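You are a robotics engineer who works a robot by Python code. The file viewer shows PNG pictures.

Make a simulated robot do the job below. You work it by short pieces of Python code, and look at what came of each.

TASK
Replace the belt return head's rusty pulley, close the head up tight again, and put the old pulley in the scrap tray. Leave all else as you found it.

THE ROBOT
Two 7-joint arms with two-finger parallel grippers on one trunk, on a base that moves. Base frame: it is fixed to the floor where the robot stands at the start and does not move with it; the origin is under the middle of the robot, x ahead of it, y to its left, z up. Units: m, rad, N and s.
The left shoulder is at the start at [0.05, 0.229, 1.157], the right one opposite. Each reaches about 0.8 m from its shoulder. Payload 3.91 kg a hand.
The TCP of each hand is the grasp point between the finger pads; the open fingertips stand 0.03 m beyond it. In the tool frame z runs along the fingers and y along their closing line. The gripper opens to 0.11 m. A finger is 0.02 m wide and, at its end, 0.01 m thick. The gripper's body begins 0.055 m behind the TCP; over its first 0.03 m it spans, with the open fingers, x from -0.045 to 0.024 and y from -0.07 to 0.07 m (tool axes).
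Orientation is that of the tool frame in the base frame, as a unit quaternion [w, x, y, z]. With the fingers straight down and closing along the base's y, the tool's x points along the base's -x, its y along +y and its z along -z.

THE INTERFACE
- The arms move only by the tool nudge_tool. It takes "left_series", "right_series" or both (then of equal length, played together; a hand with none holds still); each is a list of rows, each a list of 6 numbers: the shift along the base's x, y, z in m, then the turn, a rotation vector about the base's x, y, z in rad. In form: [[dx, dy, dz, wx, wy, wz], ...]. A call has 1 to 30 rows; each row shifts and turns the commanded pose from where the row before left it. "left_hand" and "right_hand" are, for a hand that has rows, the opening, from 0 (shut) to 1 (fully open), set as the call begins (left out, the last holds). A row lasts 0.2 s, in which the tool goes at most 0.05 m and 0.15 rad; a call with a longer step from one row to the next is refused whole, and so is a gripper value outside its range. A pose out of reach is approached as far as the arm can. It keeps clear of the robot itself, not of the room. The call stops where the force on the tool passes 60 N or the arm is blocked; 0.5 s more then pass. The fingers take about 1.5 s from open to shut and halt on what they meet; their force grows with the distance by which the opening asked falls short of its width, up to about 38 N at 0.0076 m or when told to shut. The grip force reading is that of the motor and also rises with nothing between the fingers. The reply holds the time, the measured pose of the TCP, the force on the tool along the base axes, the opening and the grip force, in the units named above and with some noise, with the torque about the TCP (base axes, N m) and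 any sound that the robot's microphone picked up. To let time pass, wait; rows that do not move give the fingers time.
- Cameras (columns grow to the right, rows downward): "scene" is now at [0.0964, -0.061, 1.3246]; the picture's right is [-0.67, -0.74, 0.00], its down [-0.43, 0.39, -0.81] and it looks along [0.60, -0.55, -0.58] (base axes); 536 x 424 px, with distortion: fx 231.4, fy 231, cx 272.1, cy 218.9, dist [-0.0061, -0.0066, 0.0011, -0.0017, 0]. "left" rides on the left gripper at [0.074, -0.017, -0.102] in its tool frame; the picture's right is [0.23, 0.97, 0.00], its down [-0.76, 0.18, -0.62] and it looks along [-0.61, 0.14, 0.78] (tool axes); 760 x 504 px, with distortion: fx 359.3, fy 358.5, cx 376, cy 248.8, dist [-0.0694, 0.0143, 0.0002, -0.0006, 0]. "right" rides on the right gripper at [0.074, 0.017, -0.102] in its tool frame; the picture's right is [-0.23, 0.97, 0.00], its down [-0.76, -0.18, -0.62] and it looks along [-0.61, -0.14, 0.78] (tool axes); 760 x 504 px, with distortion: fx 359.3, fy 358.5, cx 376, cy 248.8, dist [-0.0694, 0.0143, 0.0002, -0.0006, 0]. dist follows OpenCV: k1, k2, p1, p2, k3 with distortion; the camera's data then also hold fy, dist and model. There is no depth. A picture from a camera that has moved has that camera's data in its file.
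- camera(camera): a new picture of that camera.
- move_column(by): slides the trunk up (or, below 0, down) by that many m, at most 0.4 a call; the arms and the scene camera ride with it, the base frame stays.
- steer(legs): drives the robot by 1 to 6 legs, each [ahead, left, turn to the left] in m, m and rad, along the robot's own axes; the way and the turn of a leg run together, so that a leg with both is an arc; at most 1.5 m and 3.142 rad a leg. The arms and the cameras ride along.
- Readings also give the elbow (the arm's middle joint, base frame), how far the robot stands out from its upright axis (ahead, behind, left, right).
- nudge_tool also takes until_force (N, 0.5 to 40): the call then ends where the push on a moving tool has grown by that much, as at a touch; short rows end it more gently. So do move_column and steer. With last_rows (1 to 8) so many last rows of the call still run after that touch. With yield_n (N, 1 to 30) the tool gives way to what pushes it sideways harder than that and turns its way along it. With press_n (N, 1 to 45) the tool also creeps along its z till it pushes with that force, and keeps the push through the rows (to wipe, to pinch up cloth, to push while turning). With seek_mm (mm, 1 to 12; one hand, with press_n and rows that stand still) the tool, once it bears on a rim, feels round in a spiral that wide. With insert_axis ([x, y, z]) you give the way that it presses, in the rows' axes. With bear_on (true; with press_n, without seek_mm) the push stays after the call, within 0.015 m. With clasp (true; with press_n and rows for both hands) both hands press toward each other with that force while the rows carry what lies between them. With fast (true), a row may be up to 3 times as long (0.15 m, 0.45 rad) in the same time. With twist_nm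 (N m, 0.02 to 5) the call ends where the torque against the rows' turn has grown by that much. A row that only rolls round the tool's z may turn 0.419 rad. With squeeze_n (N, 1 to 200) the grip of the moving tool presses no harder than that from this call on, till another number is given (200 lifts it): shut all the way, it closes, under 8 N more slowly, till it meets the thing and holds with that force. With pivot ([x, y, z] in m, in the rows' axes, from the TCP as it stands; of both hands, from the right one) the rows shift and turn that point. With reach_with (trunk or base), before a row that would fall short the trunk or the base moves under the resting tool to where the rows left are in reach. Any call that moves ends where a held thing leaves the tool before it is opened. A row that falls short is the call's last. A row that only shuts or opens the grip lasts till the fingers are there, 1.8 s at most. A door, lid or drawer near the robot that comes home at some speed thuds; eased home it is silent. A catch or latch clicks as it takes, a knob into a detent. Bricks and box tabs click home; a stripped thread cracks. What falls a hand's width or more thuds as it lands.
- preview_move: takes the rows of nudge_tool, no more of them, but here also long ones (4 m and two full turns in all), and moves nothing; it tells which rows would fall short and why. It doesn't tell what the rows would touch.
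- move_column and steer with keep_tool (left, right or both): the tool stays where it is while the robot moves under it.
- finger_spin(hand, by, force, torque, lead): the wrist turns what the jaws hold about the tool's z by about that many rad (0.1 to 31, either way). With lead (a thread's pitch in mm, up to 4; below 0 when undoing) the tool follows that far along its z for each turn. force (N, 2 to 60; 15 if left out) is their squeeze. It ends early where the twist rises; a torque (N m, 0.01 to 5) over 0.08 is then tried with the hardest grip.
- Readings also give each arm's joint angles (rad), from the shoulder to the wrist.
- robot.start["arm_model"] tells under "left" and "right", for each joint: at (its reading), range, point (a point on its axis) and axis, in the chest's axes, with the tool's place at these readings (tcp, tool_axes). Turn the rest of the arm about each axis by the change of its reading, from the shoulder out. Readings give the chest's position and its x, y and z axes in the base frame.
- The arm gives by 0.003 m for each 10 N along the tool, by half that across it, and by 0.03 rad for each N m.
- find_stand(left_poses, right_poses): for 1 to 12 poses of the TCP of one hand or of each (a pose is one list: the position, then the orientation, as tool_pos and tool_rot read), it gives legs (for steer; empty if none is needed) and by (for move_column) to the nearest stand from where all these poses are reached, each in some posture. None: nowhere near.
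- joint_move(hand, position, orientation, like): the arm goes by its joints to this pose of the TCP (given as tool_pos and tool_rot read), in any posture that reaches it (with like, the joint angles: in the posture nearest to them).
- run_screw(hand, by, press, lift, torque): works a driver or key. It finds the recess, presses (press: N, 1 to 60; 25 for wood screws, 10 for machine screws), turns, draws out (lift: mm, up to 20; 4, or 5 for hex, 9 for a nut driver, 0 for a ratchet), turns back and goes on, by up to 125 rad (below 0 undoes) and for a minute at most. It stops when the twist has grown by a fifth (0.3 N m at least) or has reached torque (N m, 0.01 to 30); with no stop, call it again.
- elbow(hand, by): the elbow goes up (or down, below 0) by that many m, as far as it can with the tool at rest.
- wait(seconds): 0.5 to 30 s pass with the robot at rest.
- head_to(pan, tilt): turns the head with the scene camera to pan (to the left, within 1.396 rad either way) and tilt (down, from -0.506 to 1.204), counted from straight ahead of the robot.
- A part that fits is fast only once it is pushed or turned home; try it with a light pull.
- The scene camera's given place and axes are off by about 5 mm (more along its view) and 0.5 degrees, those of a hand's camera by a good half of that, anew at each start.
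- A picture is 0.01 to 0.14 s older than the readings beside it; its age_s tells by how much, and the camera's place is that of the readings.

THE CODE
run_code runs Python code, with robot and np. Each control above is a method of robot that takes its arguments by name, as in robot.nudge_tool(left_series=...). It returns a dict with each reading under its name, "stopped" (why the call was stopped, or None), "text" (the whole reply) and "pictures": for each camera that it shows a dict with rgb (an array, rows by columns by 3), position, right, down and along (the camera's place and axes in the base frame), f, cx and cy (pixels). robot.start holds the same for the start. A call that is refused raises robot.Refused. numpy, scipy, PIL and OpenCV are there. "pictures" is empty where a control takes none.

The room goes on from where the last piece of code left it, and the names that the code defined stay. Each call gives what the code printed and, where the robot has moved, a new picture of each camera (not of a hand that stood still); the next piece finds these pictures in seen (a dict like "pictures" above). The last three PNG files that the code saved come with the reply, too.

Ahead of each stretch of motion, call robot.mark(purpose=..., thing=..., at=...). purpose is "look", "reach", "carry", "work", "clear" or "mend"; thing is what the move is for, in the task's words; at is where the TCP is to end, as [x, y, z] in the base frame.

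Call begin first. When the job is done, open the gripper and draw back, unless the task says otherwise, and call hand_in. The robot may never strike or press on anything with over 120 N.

Request:
begin()

```text
The code runs in /workdir/runs/start0.
time: 0.0
left_tool_pos: [0.4154, -0.036, 1.0756]
left_tool_rot: [0.0, -0.001, 1.0, 0.0]
left_ft_force: [0.0, -0.7, 0.0]
left_ft_torque: [0.01, -0.02, -0.02]
left_grip_width: 0.1097
left_grip_force: 0.1
left_joint angles: [1.719, 0.143, -1.407, 1.553, 1.717, -1.758, 1.436]
left_elbow: [0.3575, 0.2539, 1.2076]
right_tool_pos: [0.2826, -0.389, 1.0374]
right_tool_rot: [0.0, 0.0, 1.0, 0.0]
right_ft_force: [-0.9, -0.2, 0.8]
right_ft_torque: [0.03, 0.02, 0.02]
right_grip_width: 0.11
right_grip_force: 0.1
right_joint angles: [0.223, 2.311, -0.375, 2.283, 2.121, -1.077, 0.34]
right_elbow: [0.0243, -0.4646, 1.3601]
trunk travel left (down, up): [-0.377, 0.126]
robot x, y, heading: [-0.0001, -0.0022, -0.003]
stands out: [0.46, 0.295, 0.311, 0.534]
chest position: [0.0011, -0.0001, 1.1578]
chest axes: [[1.0, 0.0, 0.0], [0.0, 1.0, 0.0], [0.0, 0.0, 1.0]]
head pan, tilt: [-0.738, 0.621]
at 0 s; pictures: scene, right, left
```

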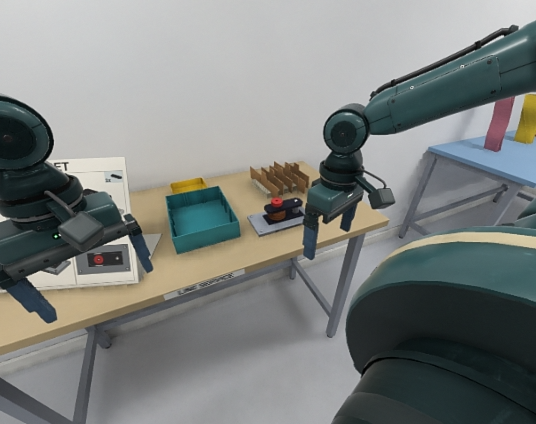

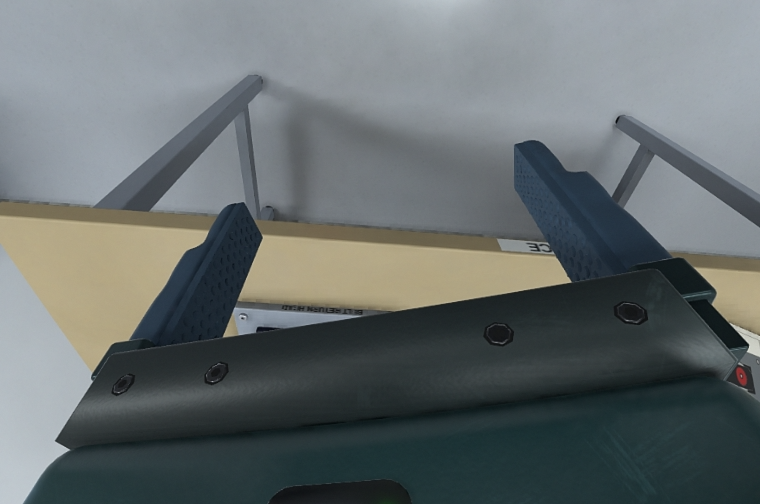

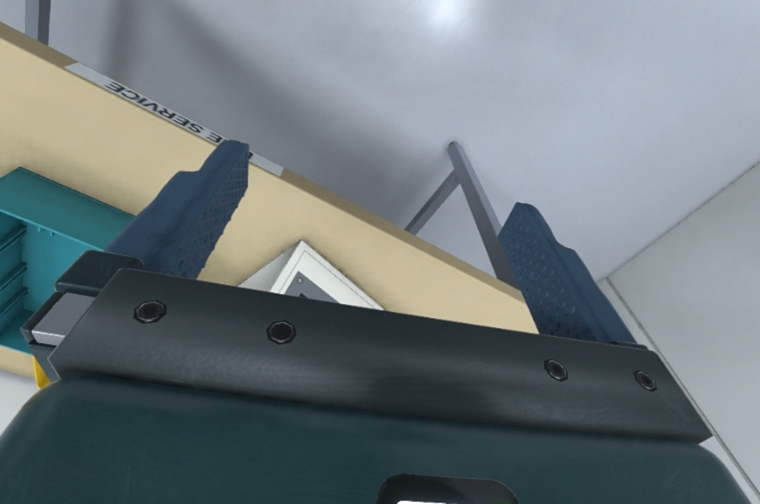

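```python
from PIL import Image
import cv2, json
s=robot.start
print(s.keys())
print(s['arm_model'])
for k,p in s['pictures'].items():
    print(k,{a:b for a,b in p.items() if a!='rgb'})
def save(p,name,box=None,z=1):
    im=Image.fromarray(p['rgb'] if isinstance(p,dict) else p)
    if box: im=im.crop(box)
    im=im.resize((int(im.width*z),int(im.height*z)),Image.BICUBIC)
    im.save(name)
p=s['pictures']['scene']
save(p,'a.png',(140,140,400,300),5)
save(p,'b.png',(0,130,180,330),5)
```

```text
dict_keys(['stopped', 'text', 'time', 'left_tool_pos', 'left_tool_rot', 'left_ft_force', 'left_ft_torque', 'left_grip_width', 'left_grip_force', 'left_joint angles', 'left_elbow', 'right_tool_pos', 'right_tool_rot', 'right_ft_force', 'right_ft_torque', 'right_grip_width', 'right_grip_force', 'right_joint angles', 'right_elbow', 'trunk travel left (down, up)', 'robot x, y, heading', 'stands out', 'chest position', 'chest axes', 'head pan, tilt', 'pictures', 'arm_model'])
{'left': {'at': [1.71932, 0.14329, -1.40691, 1.55317, 1.71705, -1.75667, 1.43553], 'range': [[-1.15192, 2.96706], [-0.40143, 2.56563], [-2.56563, 2.56563], [0.03491, 2.51327], [-2.86234, 2.86234], [-2.00713, 2.00713], [-3.00197, 3.00197]], 'point': [[0.05, 0.1646, 0.0], [0.05, 0.229, 0.0], [0.141, 0.2423, 0.0136], [0.3557, 0.2538, 0.049], [0.388, 0.1635, 0.0696], [0.415, -0.0352, 0.1073], [0.415, -0.0352, 0.0523]], 'axis': [[0.0, -1.0, 0.0], [-0.148, 0.0, 0.989], [-0.9788, -0.1429, -0.1464], [0.169, -0.1614, -0.9723], [-0.1325, 0.9738, -0.1847], [-0.9909, -0.1348, 0.0001], [0.0001, -0.0001, 1.0]], 'slides': [False, False, False, False, False, False, False], 'tcp': [0.415, -0.0352, -0.0827], 'tool_axes': [[-1.0, 0.0, 0.0001], [0.0, 1.0, 0.0001], [-0.0001, 0.0001, -1.0]]}, 'right': {'at': [0.22305, 2.31151, -0.37542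, 2.28219, 2.1211, -1.07722, 0.34069], 'range': [[-1.15192, 2.96706], [-0.40143, 2.56563], [-2.56563, 2.56563], [0.03491, 2.51327], [-2.86234, 2.86234], [-2.00713, 2.00713], [-3.00197, 3.00197]], 'point': [[0.05, -0.1646, 0.0], [0.05, -0.229, 0.0], [0.0361, -0.2976, 0.0612], [0.0231, -0.4627, 0.2029], [0.1131, -0.4489, 0.1666], [0.2825, -0.3888, 0.07], [0.2825, -0.3888, 0.015]], 'axis': [[0.0, -1.0, 0.0], [-0.9752, 0.0, -0.2212], [-0.1493, -0.738, 0.6581], [0.2057, 0.6279, 0.7507], [0.8301, 0.2943, -0.4737], [0.3342, -0.9425, 0.0], [0.0001, 0.0, -1.0]], 'slides': [False, False, False, False, False, False, False], 'tcp': [0.2825, -0.3888, -0.12], 'tool_axes': [[-1.0, 0.0, -0.0001], [0.0, 1.0, 0.0], [0.0001, 0.0, -1.0]]}}
scene {'position': array([ 0.0964, -0.061 ,  1.3246]), 'right': array([-0.6731, -0.7395,  0.    ]), 'down': array([-0.4302,  0.3916, -0.8133]), 'along': array([ 0.6015, -0.5475, -0.5818]), 'f': 231.4, 'cx': 272.1, 'cy': 218.9, 'fy': 231.0, 'dist': array([-0.0061, -0.0066,  0.0011, -0.0017,  0.    ]), 'model': 'radial', 'age_s': 0.021}
right {'position': array([ 0.2088, -0.3712,  1.1391]), 'right': array([2.275e-01, 9.738e-01, 1.000e-04]), 'down': array([ 0.7615, -0.178 ,  0.6233]), 'along': array([ 0.6069, -0.1417, -0.7819]), 'f': 359.3, 'cx': 376.0, 'cy': 248.8, 'fy': 358.5, 'dist': array([-0.0694,  0.0143,  0.0002, -0.0006,  0.    ]), 'model': 'radial', 'age_s': 0.052}
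left {'position': array([ 0.3417, -0.0533,  1.1765]), 'right': array([-2.263e-01,  9.740e-01,  2.000e-04]), 'down': array([0.7612, 0.1766, 0.624 ]), 'along': array([ 0.6078,  0.1414, -0.7814]), 'f': 359.3, 'cx': 376.0, 'cy': 248.8, 'fy': 358.5, 'dist': array([-0.0694,  0.0143,  0.0002, -0.0006,  0.    ]), 'model': 'radial', 'age_s': 0.029}
at 0 s; pictures: a.png, b.png
```

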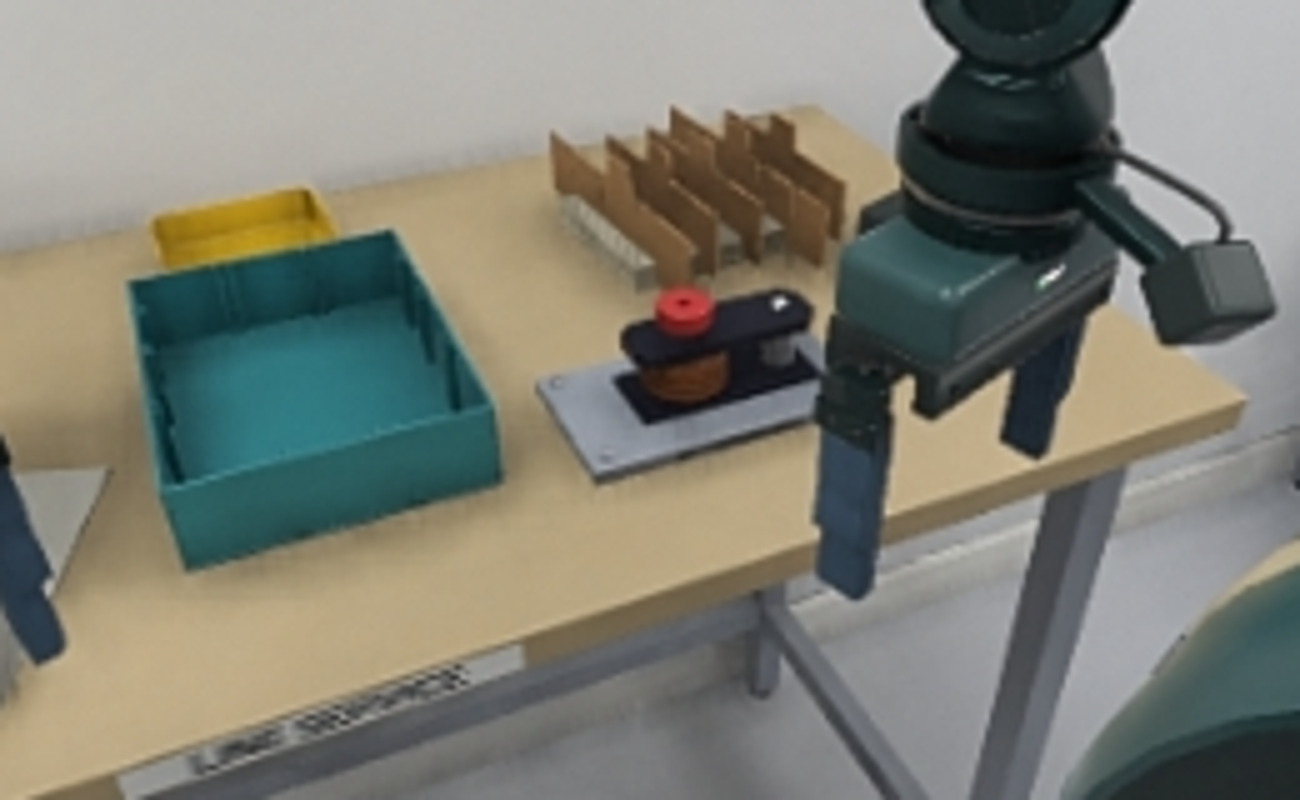

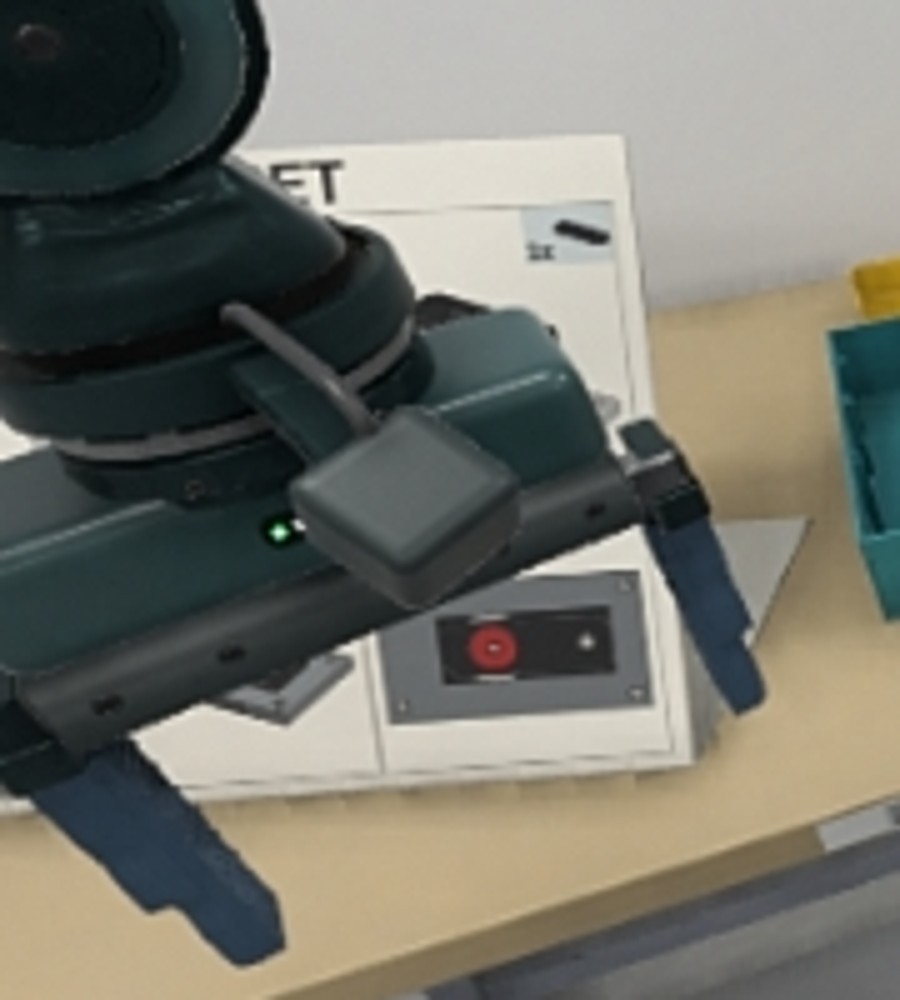

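```python
from scipy.spatial.transform import Rotation as Rot
def KD(p):
    return np.array([[p['f'],0,p['cx']],[0,p.get('fy',p['f']),p['cy']],[0,0,1.]]), np.array(p.get('dist',np.zeros(5)),float)
def RM(p): return np.array([p['right'],p['down'],p['along']],float).T
def ray(p,u,v):
    K,D=KD(p)
    x=cv2.undistortPointsIter(np.array([[[u,v]]],float),K,D,None,None,(3,100,1e-10))[0,0]
    d=RM(p)@np.array([x[0],x[1],1]); return np.array(p['position'],float),d/np.linalg.norm(d)
def onz(p,u,v,z):
    o,d=ray(p,u,v); return o+d*(z-o[2])/d[2]
def proj(p,X):
    K,D=KD(p); X=np.atleast_2d(np.array(X,float))
    c=(X-p['position'])@RM(p)
    return cv2.projectPoints(c,np.zeros(3),np.zeros(3),K,D)[0][:,0,:].squeeze()
def tri(*obs):
    A=np.zeros((3,3));b=np.zeros(3);R=[]
    for p,u,v in obs:
        o,d=ray(p,u,v);M=np.eye(3)-np.outer(d,d);A+=M;b+=M@o;R.append((o,M))
    X=np.linalg.solve(A,b)
    return X,[np.linalg.norm(M@(X-o)) for o,M in R]
np.set_printoptions(precision=4,suppress=True)
S0,R0,L0=[s['pictures'][k] for k in('scene','right','left')]
print(tri((S0,244.5,268),(R0,497,238),(L0,77,62)))
print(tri((S0,163.5,294.5),(L0,284,168)))
print(tri((S0,138,283),(L0,302,240)))
save(R0,'a.png',(200,200,600,360),3)
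save(L0,'b.png',(0,0,400,400),3)
```

```text
(array([ 0.4599, -0.2973,  0.8439]), [np.float64(0.00986265329301728), np.float64(0.00592264609335067), np.float64(0.004389828107608879)])
(array([ 0.4941, -0.099 ,  0.8907]), [np.float64(0.0007941981488752595), np.float64(0.0007941981488752828)])
(array([ 0.5672, -0.0714,  0.8911]), [np.float64(0.005071368472978286), np.float64(0.005071368472978243)])
at 0 s; pictures: a.png, b.png
```

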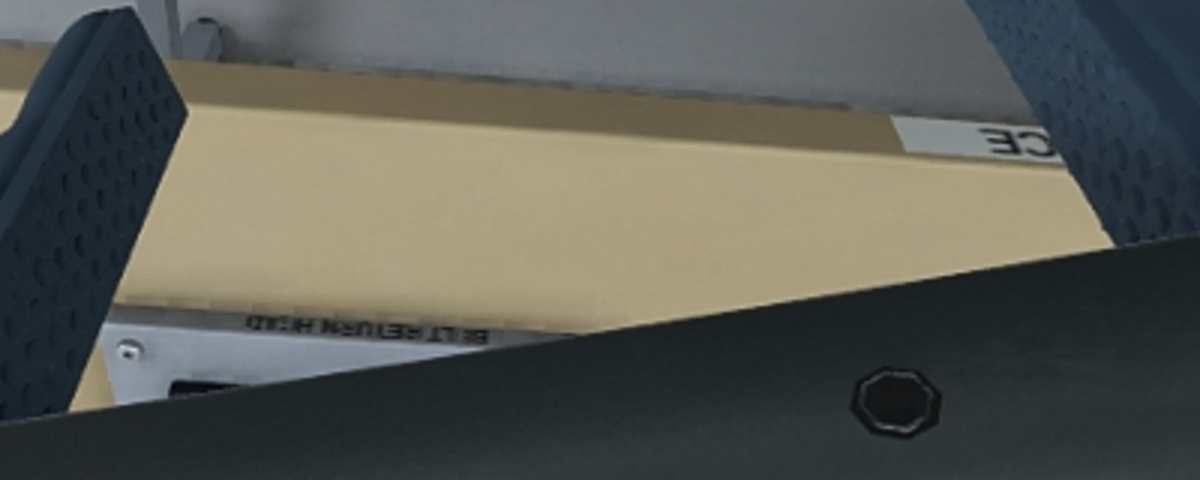

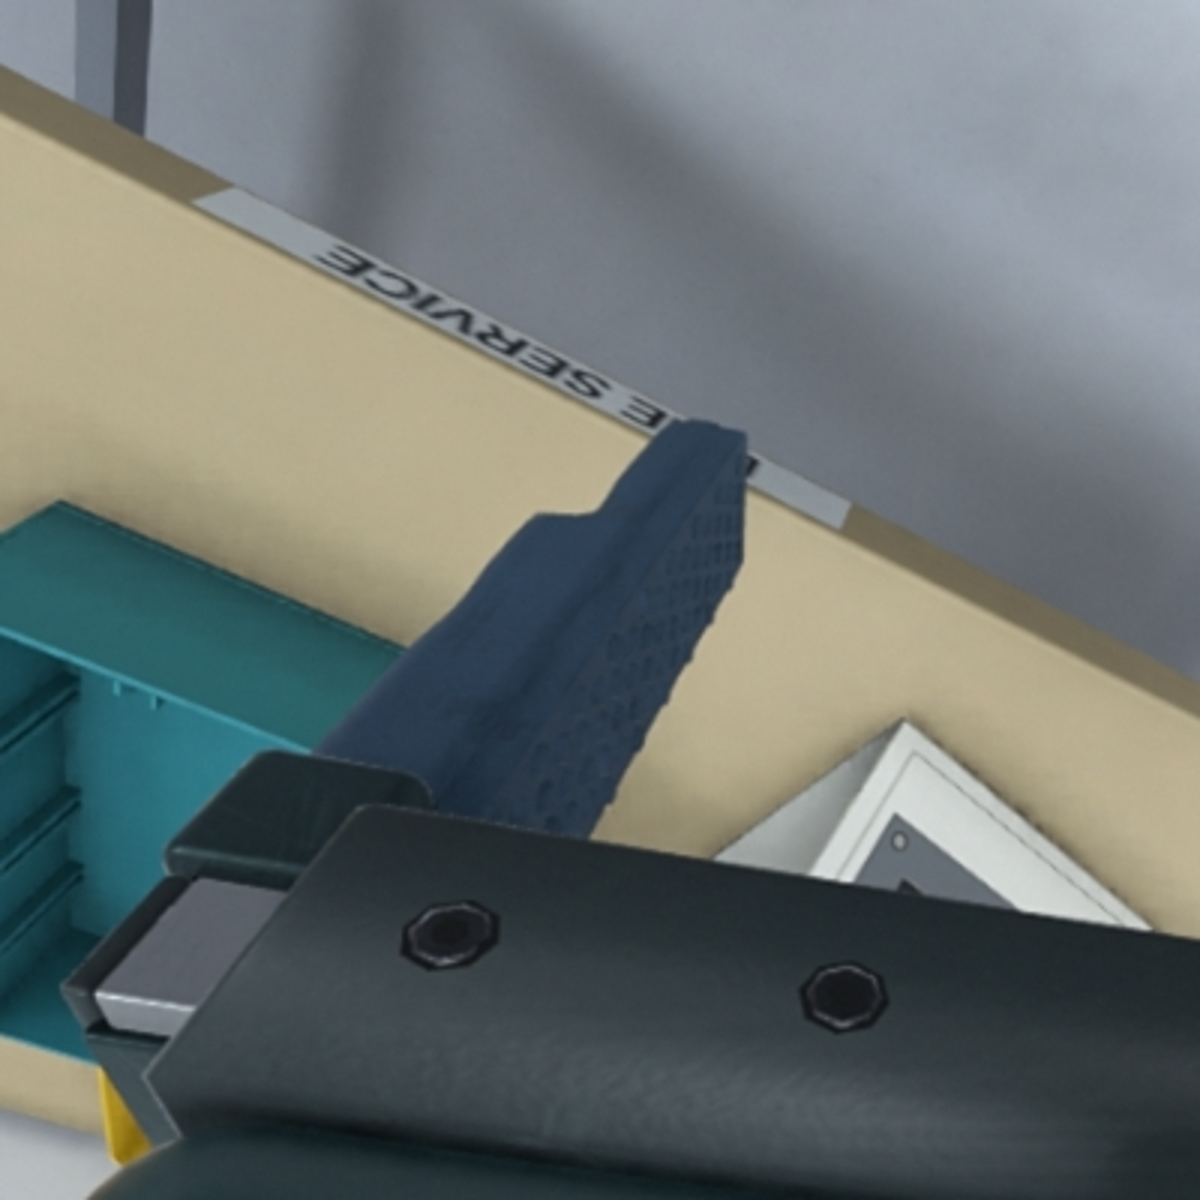

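```python
print(tri((S0,244.3,268.5),(R0,501,250.5),(L0,64,67.5)))
print(tri((S0,163.3,294.3),(L0,281,175)))
print(tri((S0,138.3,282.5),(L0,301.5,240)))
print(tri((S0,240,236.5),(L0,20,167)))
for zt in (0.86,):
  for n,uv in dict(cornerNR=(388.5,220),cornerFR=(303,161),edgeL=(0,346),farL=(130,192.5),plateNL=(259.5,236),plateFL=(247.3,217.5),binNL=(177.5,254),binNR=(240,236.5),yellow=(190,188),rackNL=(268,198),rackNR=(305,193),rackFL=(252,181),sheetR=(138.3,282.5),sheetL=(0,292)).items():
    print(n,onz(S0,*uv,zt))
```

```text
(array([ 0.4607, -0.2968,  0.8551]), [np.float64(0.0036713798317479494), np.float64(0.0017033429421466138), np.float64(0.002538100615750473)])
(array([ 0.5086, -0.1017,  0.8768]), [np.float64(0.0025435313916417042), np.float64(0.002543531391641738)])
(array([ 0.5659, -0.072 ,  0.8932]), [np.float64(0.004728918459153885), np.float64(0.0047289184591538915)])
(array([ 0.5498, -0.3453,  0.8833]), [np.float64(0.0003771083889675772), np.float64(0.0003771083889675322)])
cornerNR [ 0.3023 -0.7906  0.86  ]
cornerFR [ 0.8586 -0.9776  0.86  ]
edgeL [0.6192 0.1908 0.86  ]
farL [ 1.1091 -0.1924  0.86  ]
plateNL [ 0.5352 -0.4071  0.86  ]
plateFL [ 0.641  -0.4401  0.86  ]
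binNL [ 0.6308 -0.1836  0.86  ]
binNR [ 0.5742 -0.3607  0.86  ]
yellow [ 0.9785 -0.3928  0.86  ]
rackNL [ 0.6928 -0.582   0.86  ]
rackNR [ 0.6211 -0.721   0.86  ]
rackFL [ 0.8535 -0.6285  0.86  ]
sheetR [ 0.5995 -0.0681  0.86  ]
sheetL [0.7959 0.1946 0.86  ]
at 0 s; pictures: none, as the robot has not moved
```

```python
def Rq(q): return Rot.from_quat([q[1],q[2],q[3],q[0]])
def qR(R):
    q=R.as_quat(); return [q[3],q[0],q[1],q[2]]
last=s
def pose(h): return np.array(last[h+'_tool_pos'],float),Rq(last[h+'_tool_rot'])
def rows_to(p0,R0_,p1,R1,v=0.04,w=0.12,nmin=1):
    d=np.array(p1)-p0; rv=(R1*R0_.inv()).as_rotvec()
    n=max(nmin,int(np.ceil(max(np.linalg.norm(d)/v,np.linalg.norm(rv)/w))))
    return [list(np.r_[d/n,rv/n]) for _ in range(n)]
p,R=pose('left')
rows=rows_to(p,R,[0.30,0.36,1.06],R)
r=robot.preview_move(left_series=rows); print(r['text'])
```

```text
every row is in reach
at 0 s; pictures: scene
```

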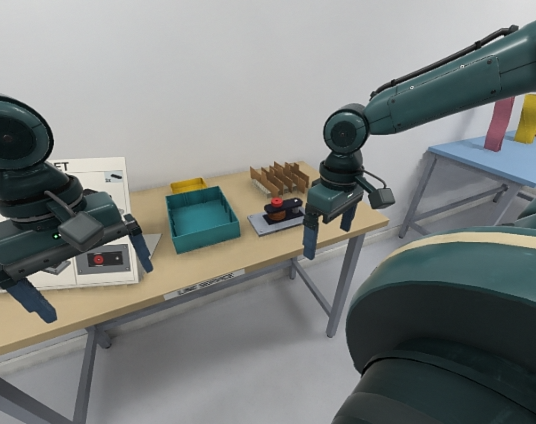

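```python
robot.mark(purpose="look",thing="instruction sheet for the belt return head",at=[0.30,0.36,1.06])
last=robot.nudge_tool(left_series=rows); print(last['text'])
last=robot.head_to(pan=-0.1,tilt=0.55); print(last['text'])
S1=robot.camera(camera='scene')['pictures']['scene']
save(S1,'a.png',(120,100,340,300),5)
```

```text
time: 2.7
left_tool_pos: [0.2984, 0.3623, 1.0605]
left_tool_rot: [0.0, 0.0, 1.0, -0.001]
left_ft_force: [-1.1, 0.6, 0.3]
left_ft_torque: [0.02, 0.02, 0.01]
left_grip_width: 0.1097
left_grip_force: 0.1
left_joint angles: [1.648, 1.564, -1.29, 2.26, 1.805, -1.841, 0.728]
left_elbow: [0.0685, 0.5363, 1.1646]
right_tool_pos: [0.2827, -0.3892, 1.0373]
right_tool_rot: [0.0, 0.0, 1.0, 0.0]
right_ft_force: [0.5, 0.2, 1.1]
right_ft_torque: [0.0, 0.0, 0.0]
right_grip_width: 0.11
right_grip_force: 0.0
right_joint angles: [0.222, 2.311, -0.377, 2.283, 2.119, -1.075, 0.342]
right_elbow: [0.0232, -0.4629, 1.361]
left joints allow a turn about the tool's z of: [3.665, -2.269]
trunk travel left (down, up): [-0.377, 0.126]
robot x, y, heading: [-0.0001, -0.0022, -0.003]
stands out: [0.347, 0.295, 0.601, 0.534]
chest position: [0.0002, 0.0, 1.1582]
chest axes: [[1.0, -0.0001, -0.0002], [0.0001, 1.0, 0.0002], [0.0002, -0.0002, 1.0]]
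head pan, tilt: [-0.738, 0.621]
time: 4.1
left_tool_pos: [0.2986, 0.3619, 1.0604]
left_tool_rot: [0.0, -0.001, 1.0, 0.0]
left_ft_force: [-0.1, 0.0, 0.2]
left_ft_torque: [-0.01, -0.01, 0.01]
left_grip_width: 0.1097
left_grip_force: 0.1
left_joint angles: [1.648, 1.56, -1.292, 2.26, 1.805, -1.843, 0.733]
left_elbow: [0.0701, 0.5387, 1.1648]
right_tool_pos: [0.2826, -0.389, 1.0374]
right_tool_rot: [0.0, 0.0, 1.0, 0.0]
right_ft_force: [-1.1, 0.4, 0.0]
right_ft_torque: [-0.01, -0.03, -0.01]
right_grip_width: 0.11
right_grip_force: 0.0
right_joint angles: [0.222, 2.311, -0.375, 2.283, 2.119, -1.075, 0.342]
right_elbow: [0.0232, -0.4629, 1.361]
trunk travel left (down, up): [-0.377, 0.126]
robot x, y, heading: [-0.0001, -0.0022, -0.003]
stands out: [0.347, 0.295, 0.601, 0.534]
chest position: [0.0001, 0.0001, 1.1581]
chest axes: [[1.0, 0.0, 0.0], [0.0, 1.0, 0.0], [0.0, 0.0, 1.0]]
head pan, tilt: [-0.101, 0.548]
at 4 s; pictures: scene, left, a.png
```

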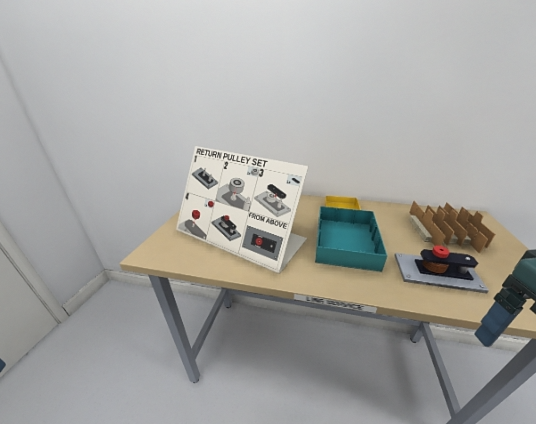

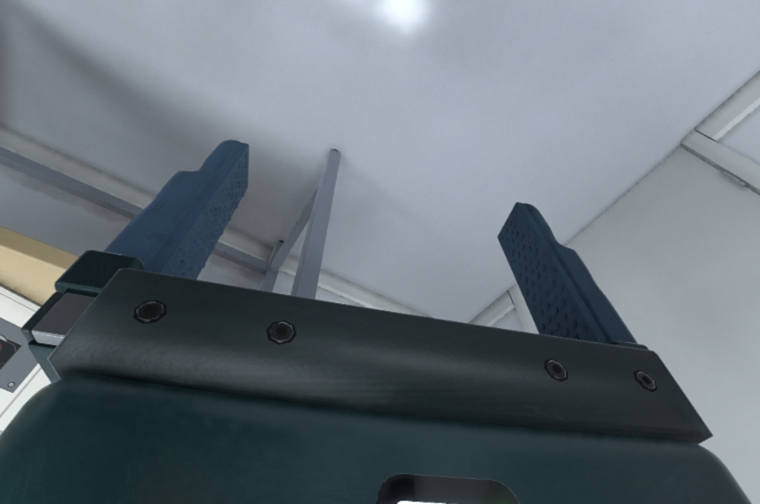

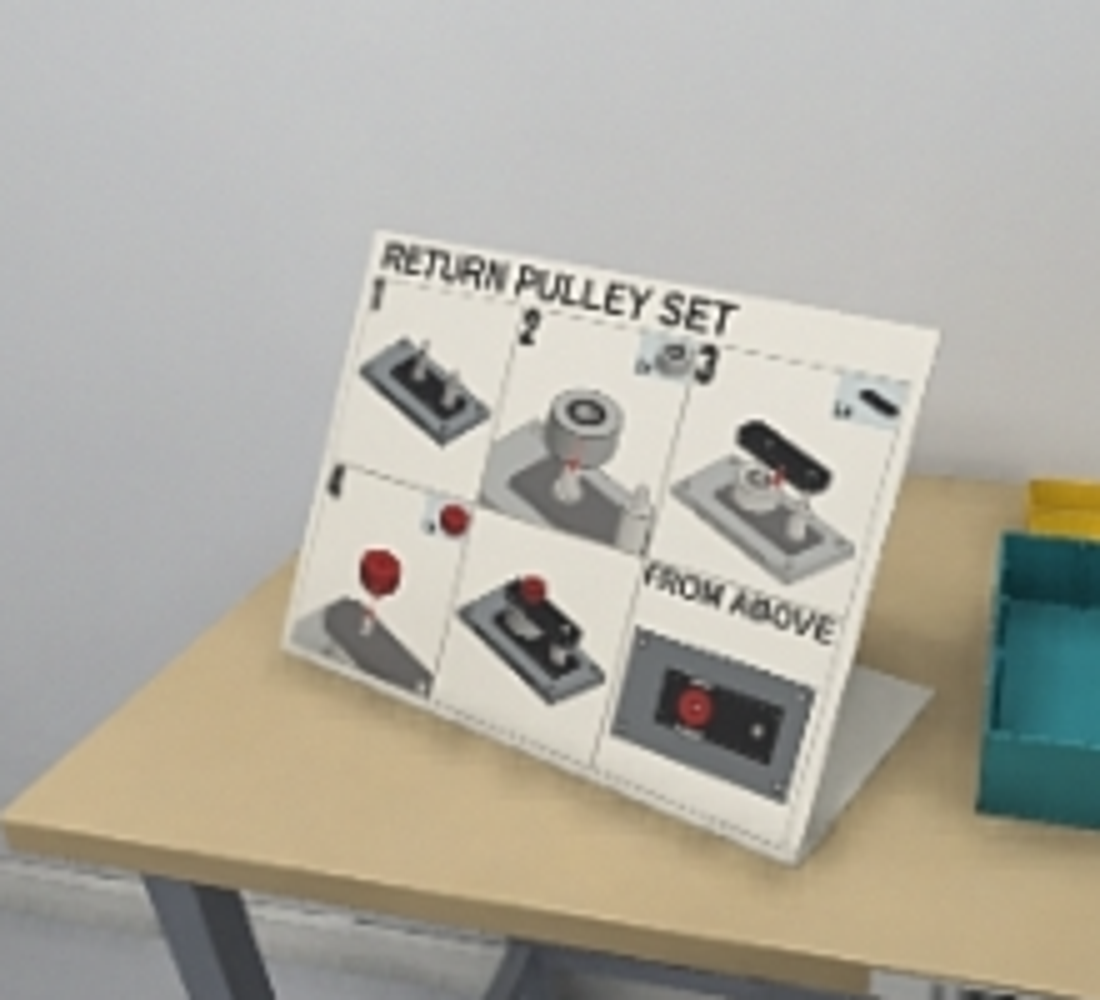

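```python
def shot(cam,n=6):
    ps=[robot.camera(camera=cam)['pictures'][cam] for _ in range(n)]
    p=dict(ps[-1]); p['rgb']=np.mean([q['rgb'].astype(float) for q in ps],0).round().astype(np.uint8)
    for k in('position','right','down','along'): p[k]=np.mean([q[k] for q in ps],0)
    return p
S1=shot('scene')
save(S1,'a.png',(300,180,510,310),6)
save(S1,'b.png',(170,140,320,280),8)
```

```text
at 4 s; pictures: a.png, b.png
```

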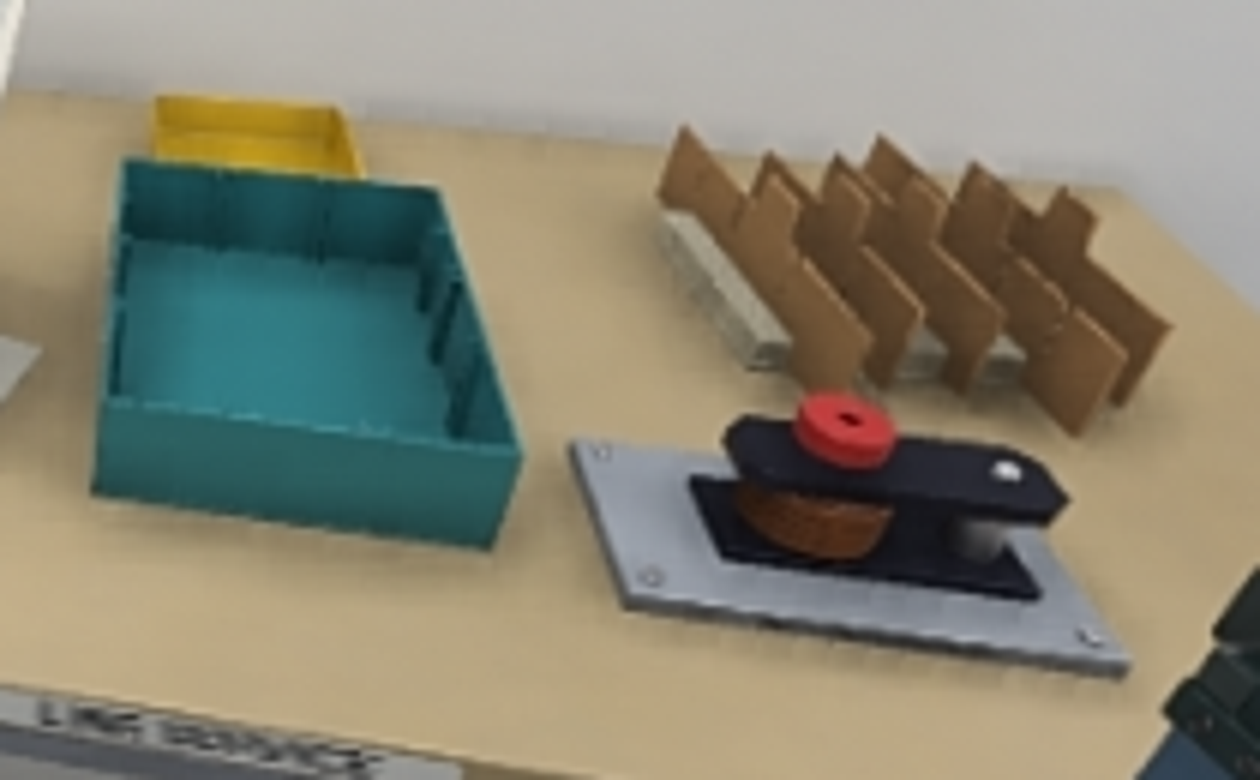

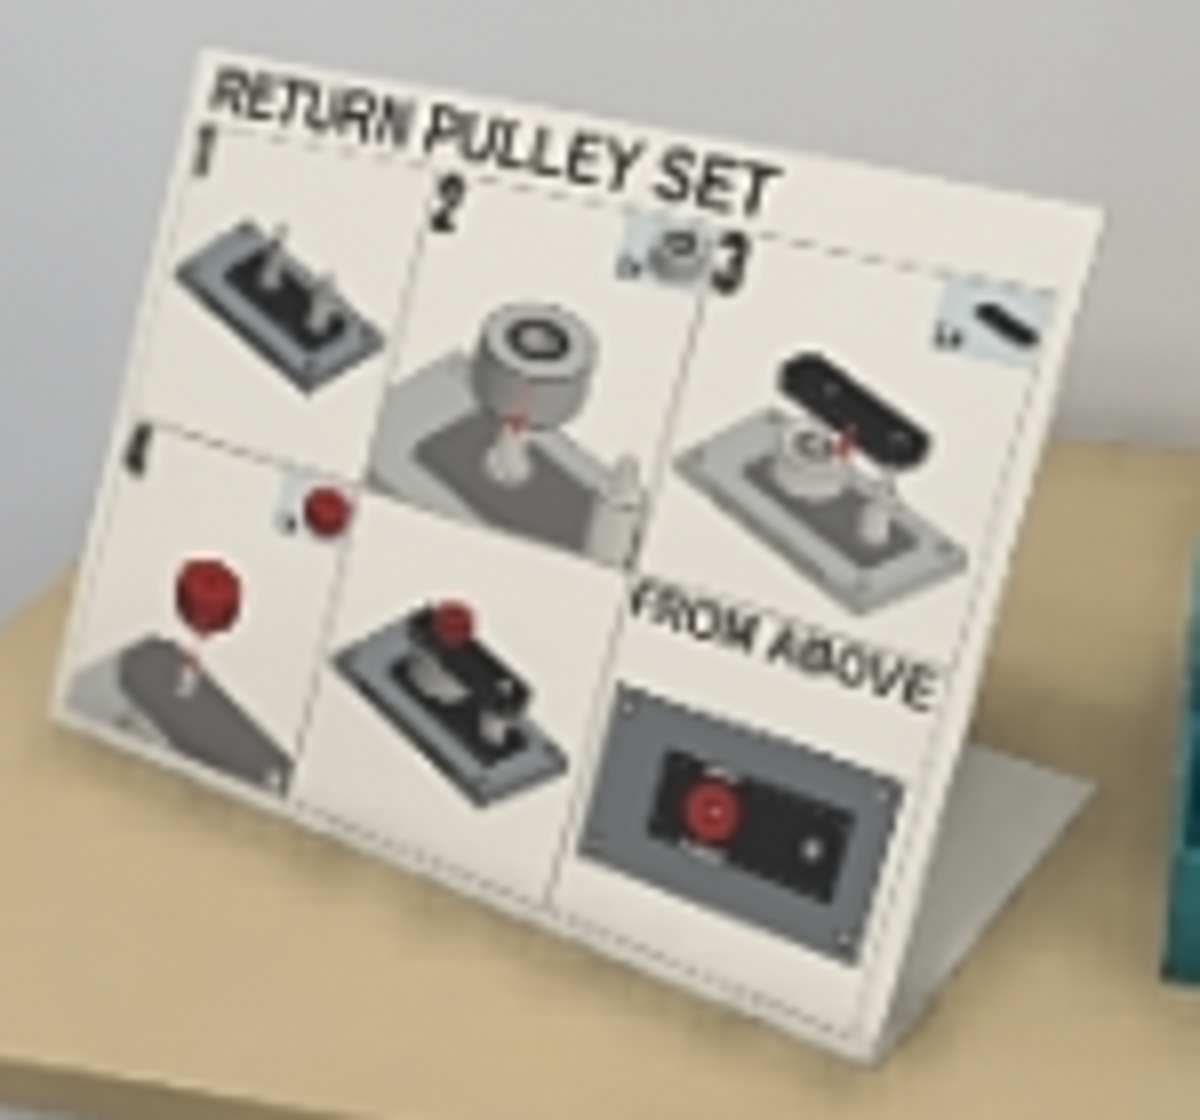

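```python
save(S0,'a.png',(400,70,536,250),5)
print(S1['position'],S0['position'])
for zt in (0.87,):
  for n,uv in dict(cNL=(120.5,264),cFR=(488,211),label=(377,307.5),plNL=(404,281.5),plNR=(487.5,292.5),plFL=(395,255),binNL=(315.5,262.3),binNR=(382,271.5),sheetR=(279,273),sheetL=(176,229.5),sheetB=(307,237.5),far=(303,195.5)).items():
    print(n,onz(S1,*uv,zt))
print(onz(S1,326,196,0.9),onz(S1,356.5,197.5,0.9))
print(onz(S0,428,148,0.87),onz(S0,536,184,0.87))
```

```text
[ 0.1217 -0.0094  1.3319] [ 0.0964 -0.061   1.3246]
cNL [0.6681 0.3778 0.87  ]
cFR [ 0.8484 -0.9791  0.87  ]
label [ 0.4499 -0.2915  0.87  ]
plNL [ 0.5204 -0.403   0.87  ]
plNR [ 0.4619 -0.5957  0.87  ]
plFL [ 0.6253 -0.4386  0.87  ]
binNL [ 0.6181 -0.1874  0.87  ]
binNR [ 0.5621 -0.3631  0.87  ]
sheetR [ 0.5857 -0.0755  0.87  ]
sheetL [0.8363 0.2622 0.87  ]
sheetB [ 0.7417 -0.1907  0.87  ]
far [ 1.0651 -0.2473  0.87  ]
[ 0.9893 -0.329   0.9   ] [ 0.9625 -0.4536  0.9   ]
[ 0.4784 -1.678   0.87  ] [-0.0244 -1.5381  0.87  ]
at 4 s; pictures: a.png
```

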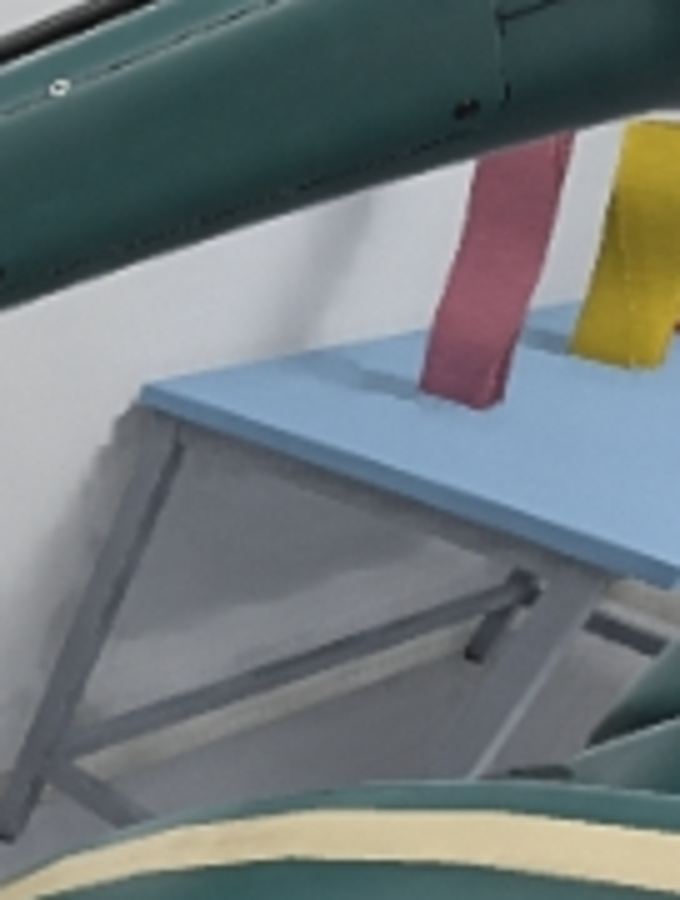

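```python
robot.mark(purpose="look",thing="new pulley",at=list(pose('right')[0]))
last=robot.head_to(pan=-1.39,tilt=0.3)
S2=shot('scene')
save(S2,'a.png',None,2.5)
```

```text
at 6 s; pictures: scene, a.png
```

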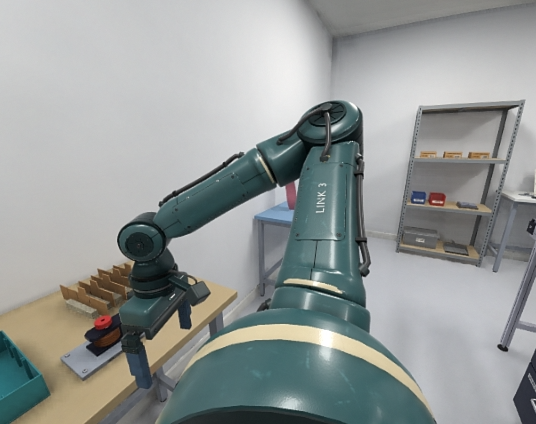

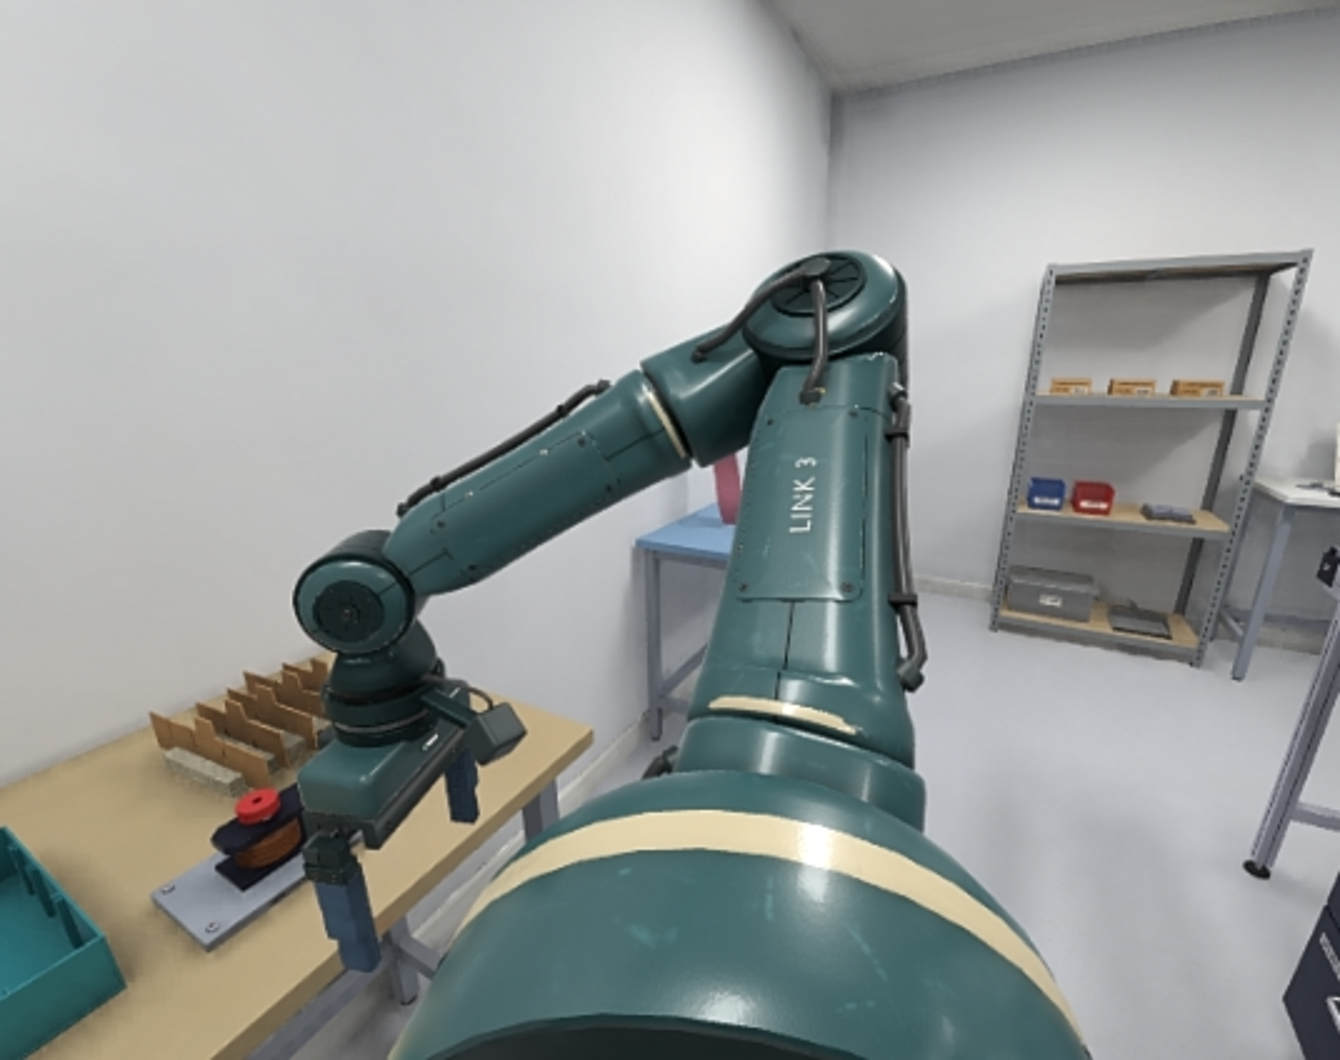

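```python
def leg_to(x,y,h):
    x0,y0,h0=last['robot x, y, heading']
    d=np.array([x-x0,y-y0]); c,s_=np.cos(h0),np.sin(h0)
    d=np.array([c*d[0]+s_*d[1],-s_*d[0]+c*d[1]]); t=(h-h0+np.pi)%(2*np.pi)-np.pi
    if abs(t)<1e-4: return [float(d[0]),float(d[1]),0.]
    V=np.array([[np.sin(t),-(1-np.cos(t))],[1-np.cos(t),np.sin(t)]])/t
    a=np.linalg.solve(V,d); return [float(a[0]),float(a[1]),float(t)]
def brief(r,hs=('right',)):
    print('t',r['time'],'stopped',r['stopped'],'base',r['robot x, y, heading'],'chest',r['chest position'])
    for h in hs: print(h,r[h+'_tool_pos'],r[h+'_tool_rot'],'F',r[h+'_ft_force'],'T',r[h+'_ft_torque'],'w',r[h+'_grip_width'],r[h+'_grip_force'],'q',r[h+'_joint angles'],'elbow',r[h+'_elbow'])
    known=('time','left_','right_','trunk travel','robot x','stands out','chest ','head pan')
    for l in r['text'].split('\n'):
        if not l.startswith(known): print('  >',l)
robot.mark(purpose="reach",thing="belt return head",at=[0.295,-0.66,1.13])
last=robot.head_to(pan=0.0,tilt=0.75)
last=robot.steer(legs=[leg_to(0.144,-0.204,-0.305)]); brief(last)
last=robot.move_column(by=0.10); brief(last,('left','right'))
S3=shot('scene')
save(S3,'a.png',(120,100,480,320),4)
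```

```text
t 10.2 stopped None base [0.1464, -0.1999, -0.306] chest [0.1446, -0.1997, 1.1583]
right [0.3019, -0.6558, 1.0383] [0.0, 0.15, 0.989, 0.0] F [0.1, 0.4, -0.3] T [-0.01, -0.02, -0.03] w 0.11 0.0 q [0.222, 2.311, -0.377, 2.283, 2.121, -1.075, 0.342] elbow [0.034, -0.6506, 1.3619]
t 12.0 stopped None base [0.1466, -0.2003, -0.306] chest [0.1456, -0.2009, 1.2577]
left [0.5374, 0.0564, 1.159] [0.0, 0.149, 0.989, 0.0] F [-0.1, 0.7, 0.6] T [0.02, 0.03, -0.02] w 0.1097 0.1 q [1.602, 1.56, -1.248, 2.26, 1.803, -1.843, 0.731] elbow [0.3738, 0.2929, 1.2646]
right [0.3005, -0.6575, 1.1362] [-0.001, 0.15, 0.989, 0.0] F [-0.3, -0.4, 0.4] T [0.0, -0.04, -0.01] w 0.11 0.0 q [0.222, 2.311, -0.377, 2.281, 2.121, -1.075, 0.34] elbow [0.0288, -0.6534, 1.4595]
at 12 s; pictures: scene, right, left, a.png
```

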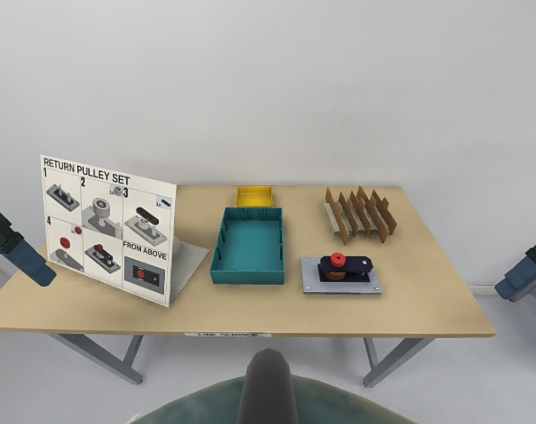

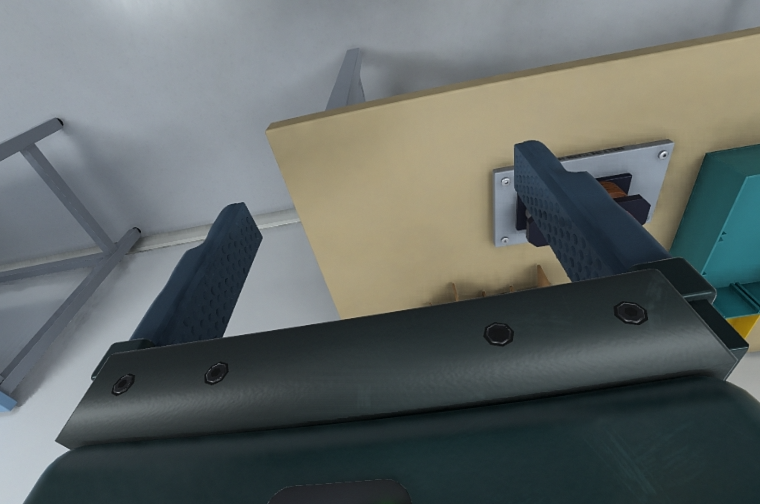

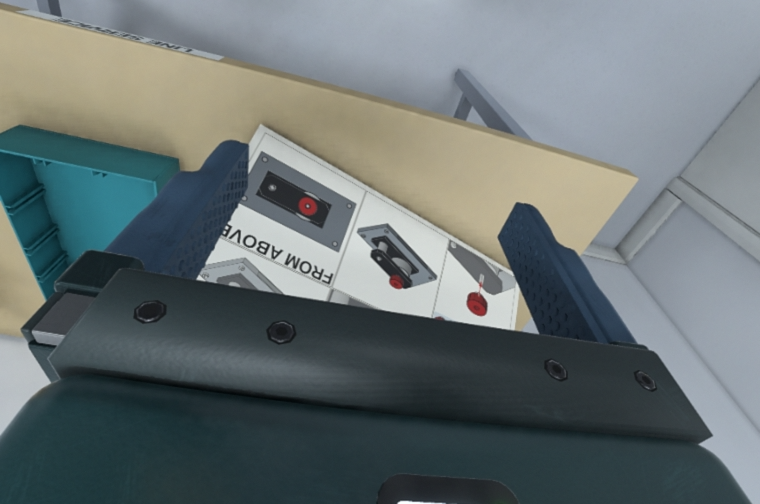

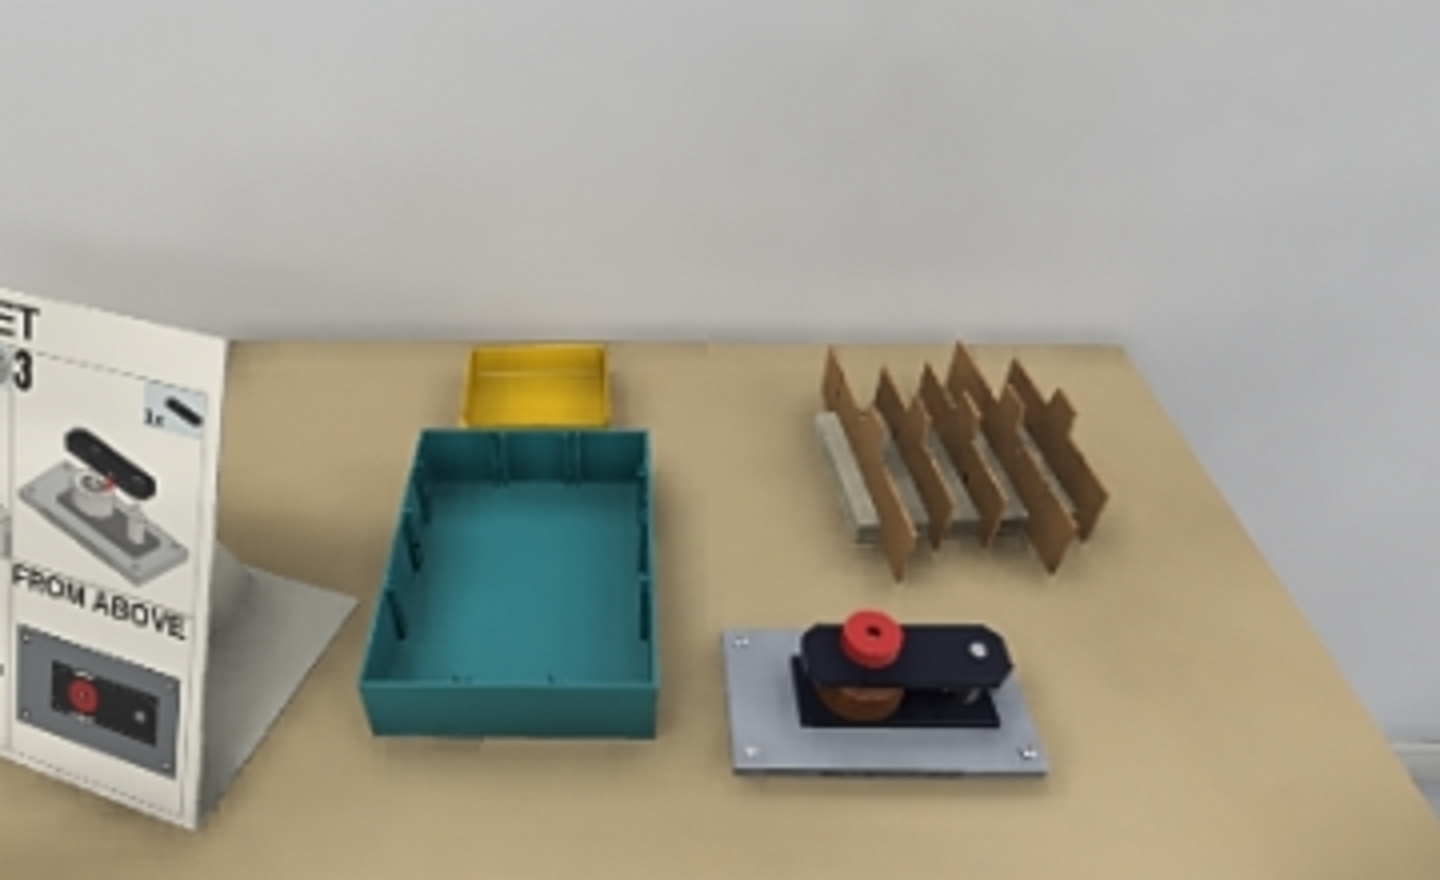

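```python
for n,uv in dict(cartfoot=(503,349),cab=(513.5,400),cab2=(524,423),shelfL=(397,252),shelfR=(479,266),wtleg=(495,271),blueleg=(262,295)).items():
    print(n,onz(S2,*uv,0))
save(S2,'a.png',(380,90,536,424),4)
L3=shot('left',4)
save(np.ascontiguousarray(L3['rgb'][::-1,::-1]),'b.png',(220,160,580,400),4)
```

```text
cartfoot [-1.3432 -1.6337  0.    ]
cab [-1.1421 -1.2371  0.    ]
cab2 [-1.1082 -1.1071  0.    ]
shelfL [-1.112  -3.2231 -0.    ]
shelfR [-1.9716 -2.9772  0.    ]
wtleg [-2.0808 -2.8743  0.    ]
blueleg [ 0.4862 -1.9571  0.    ]
at 12 s; pictures: a.png, b.png
```

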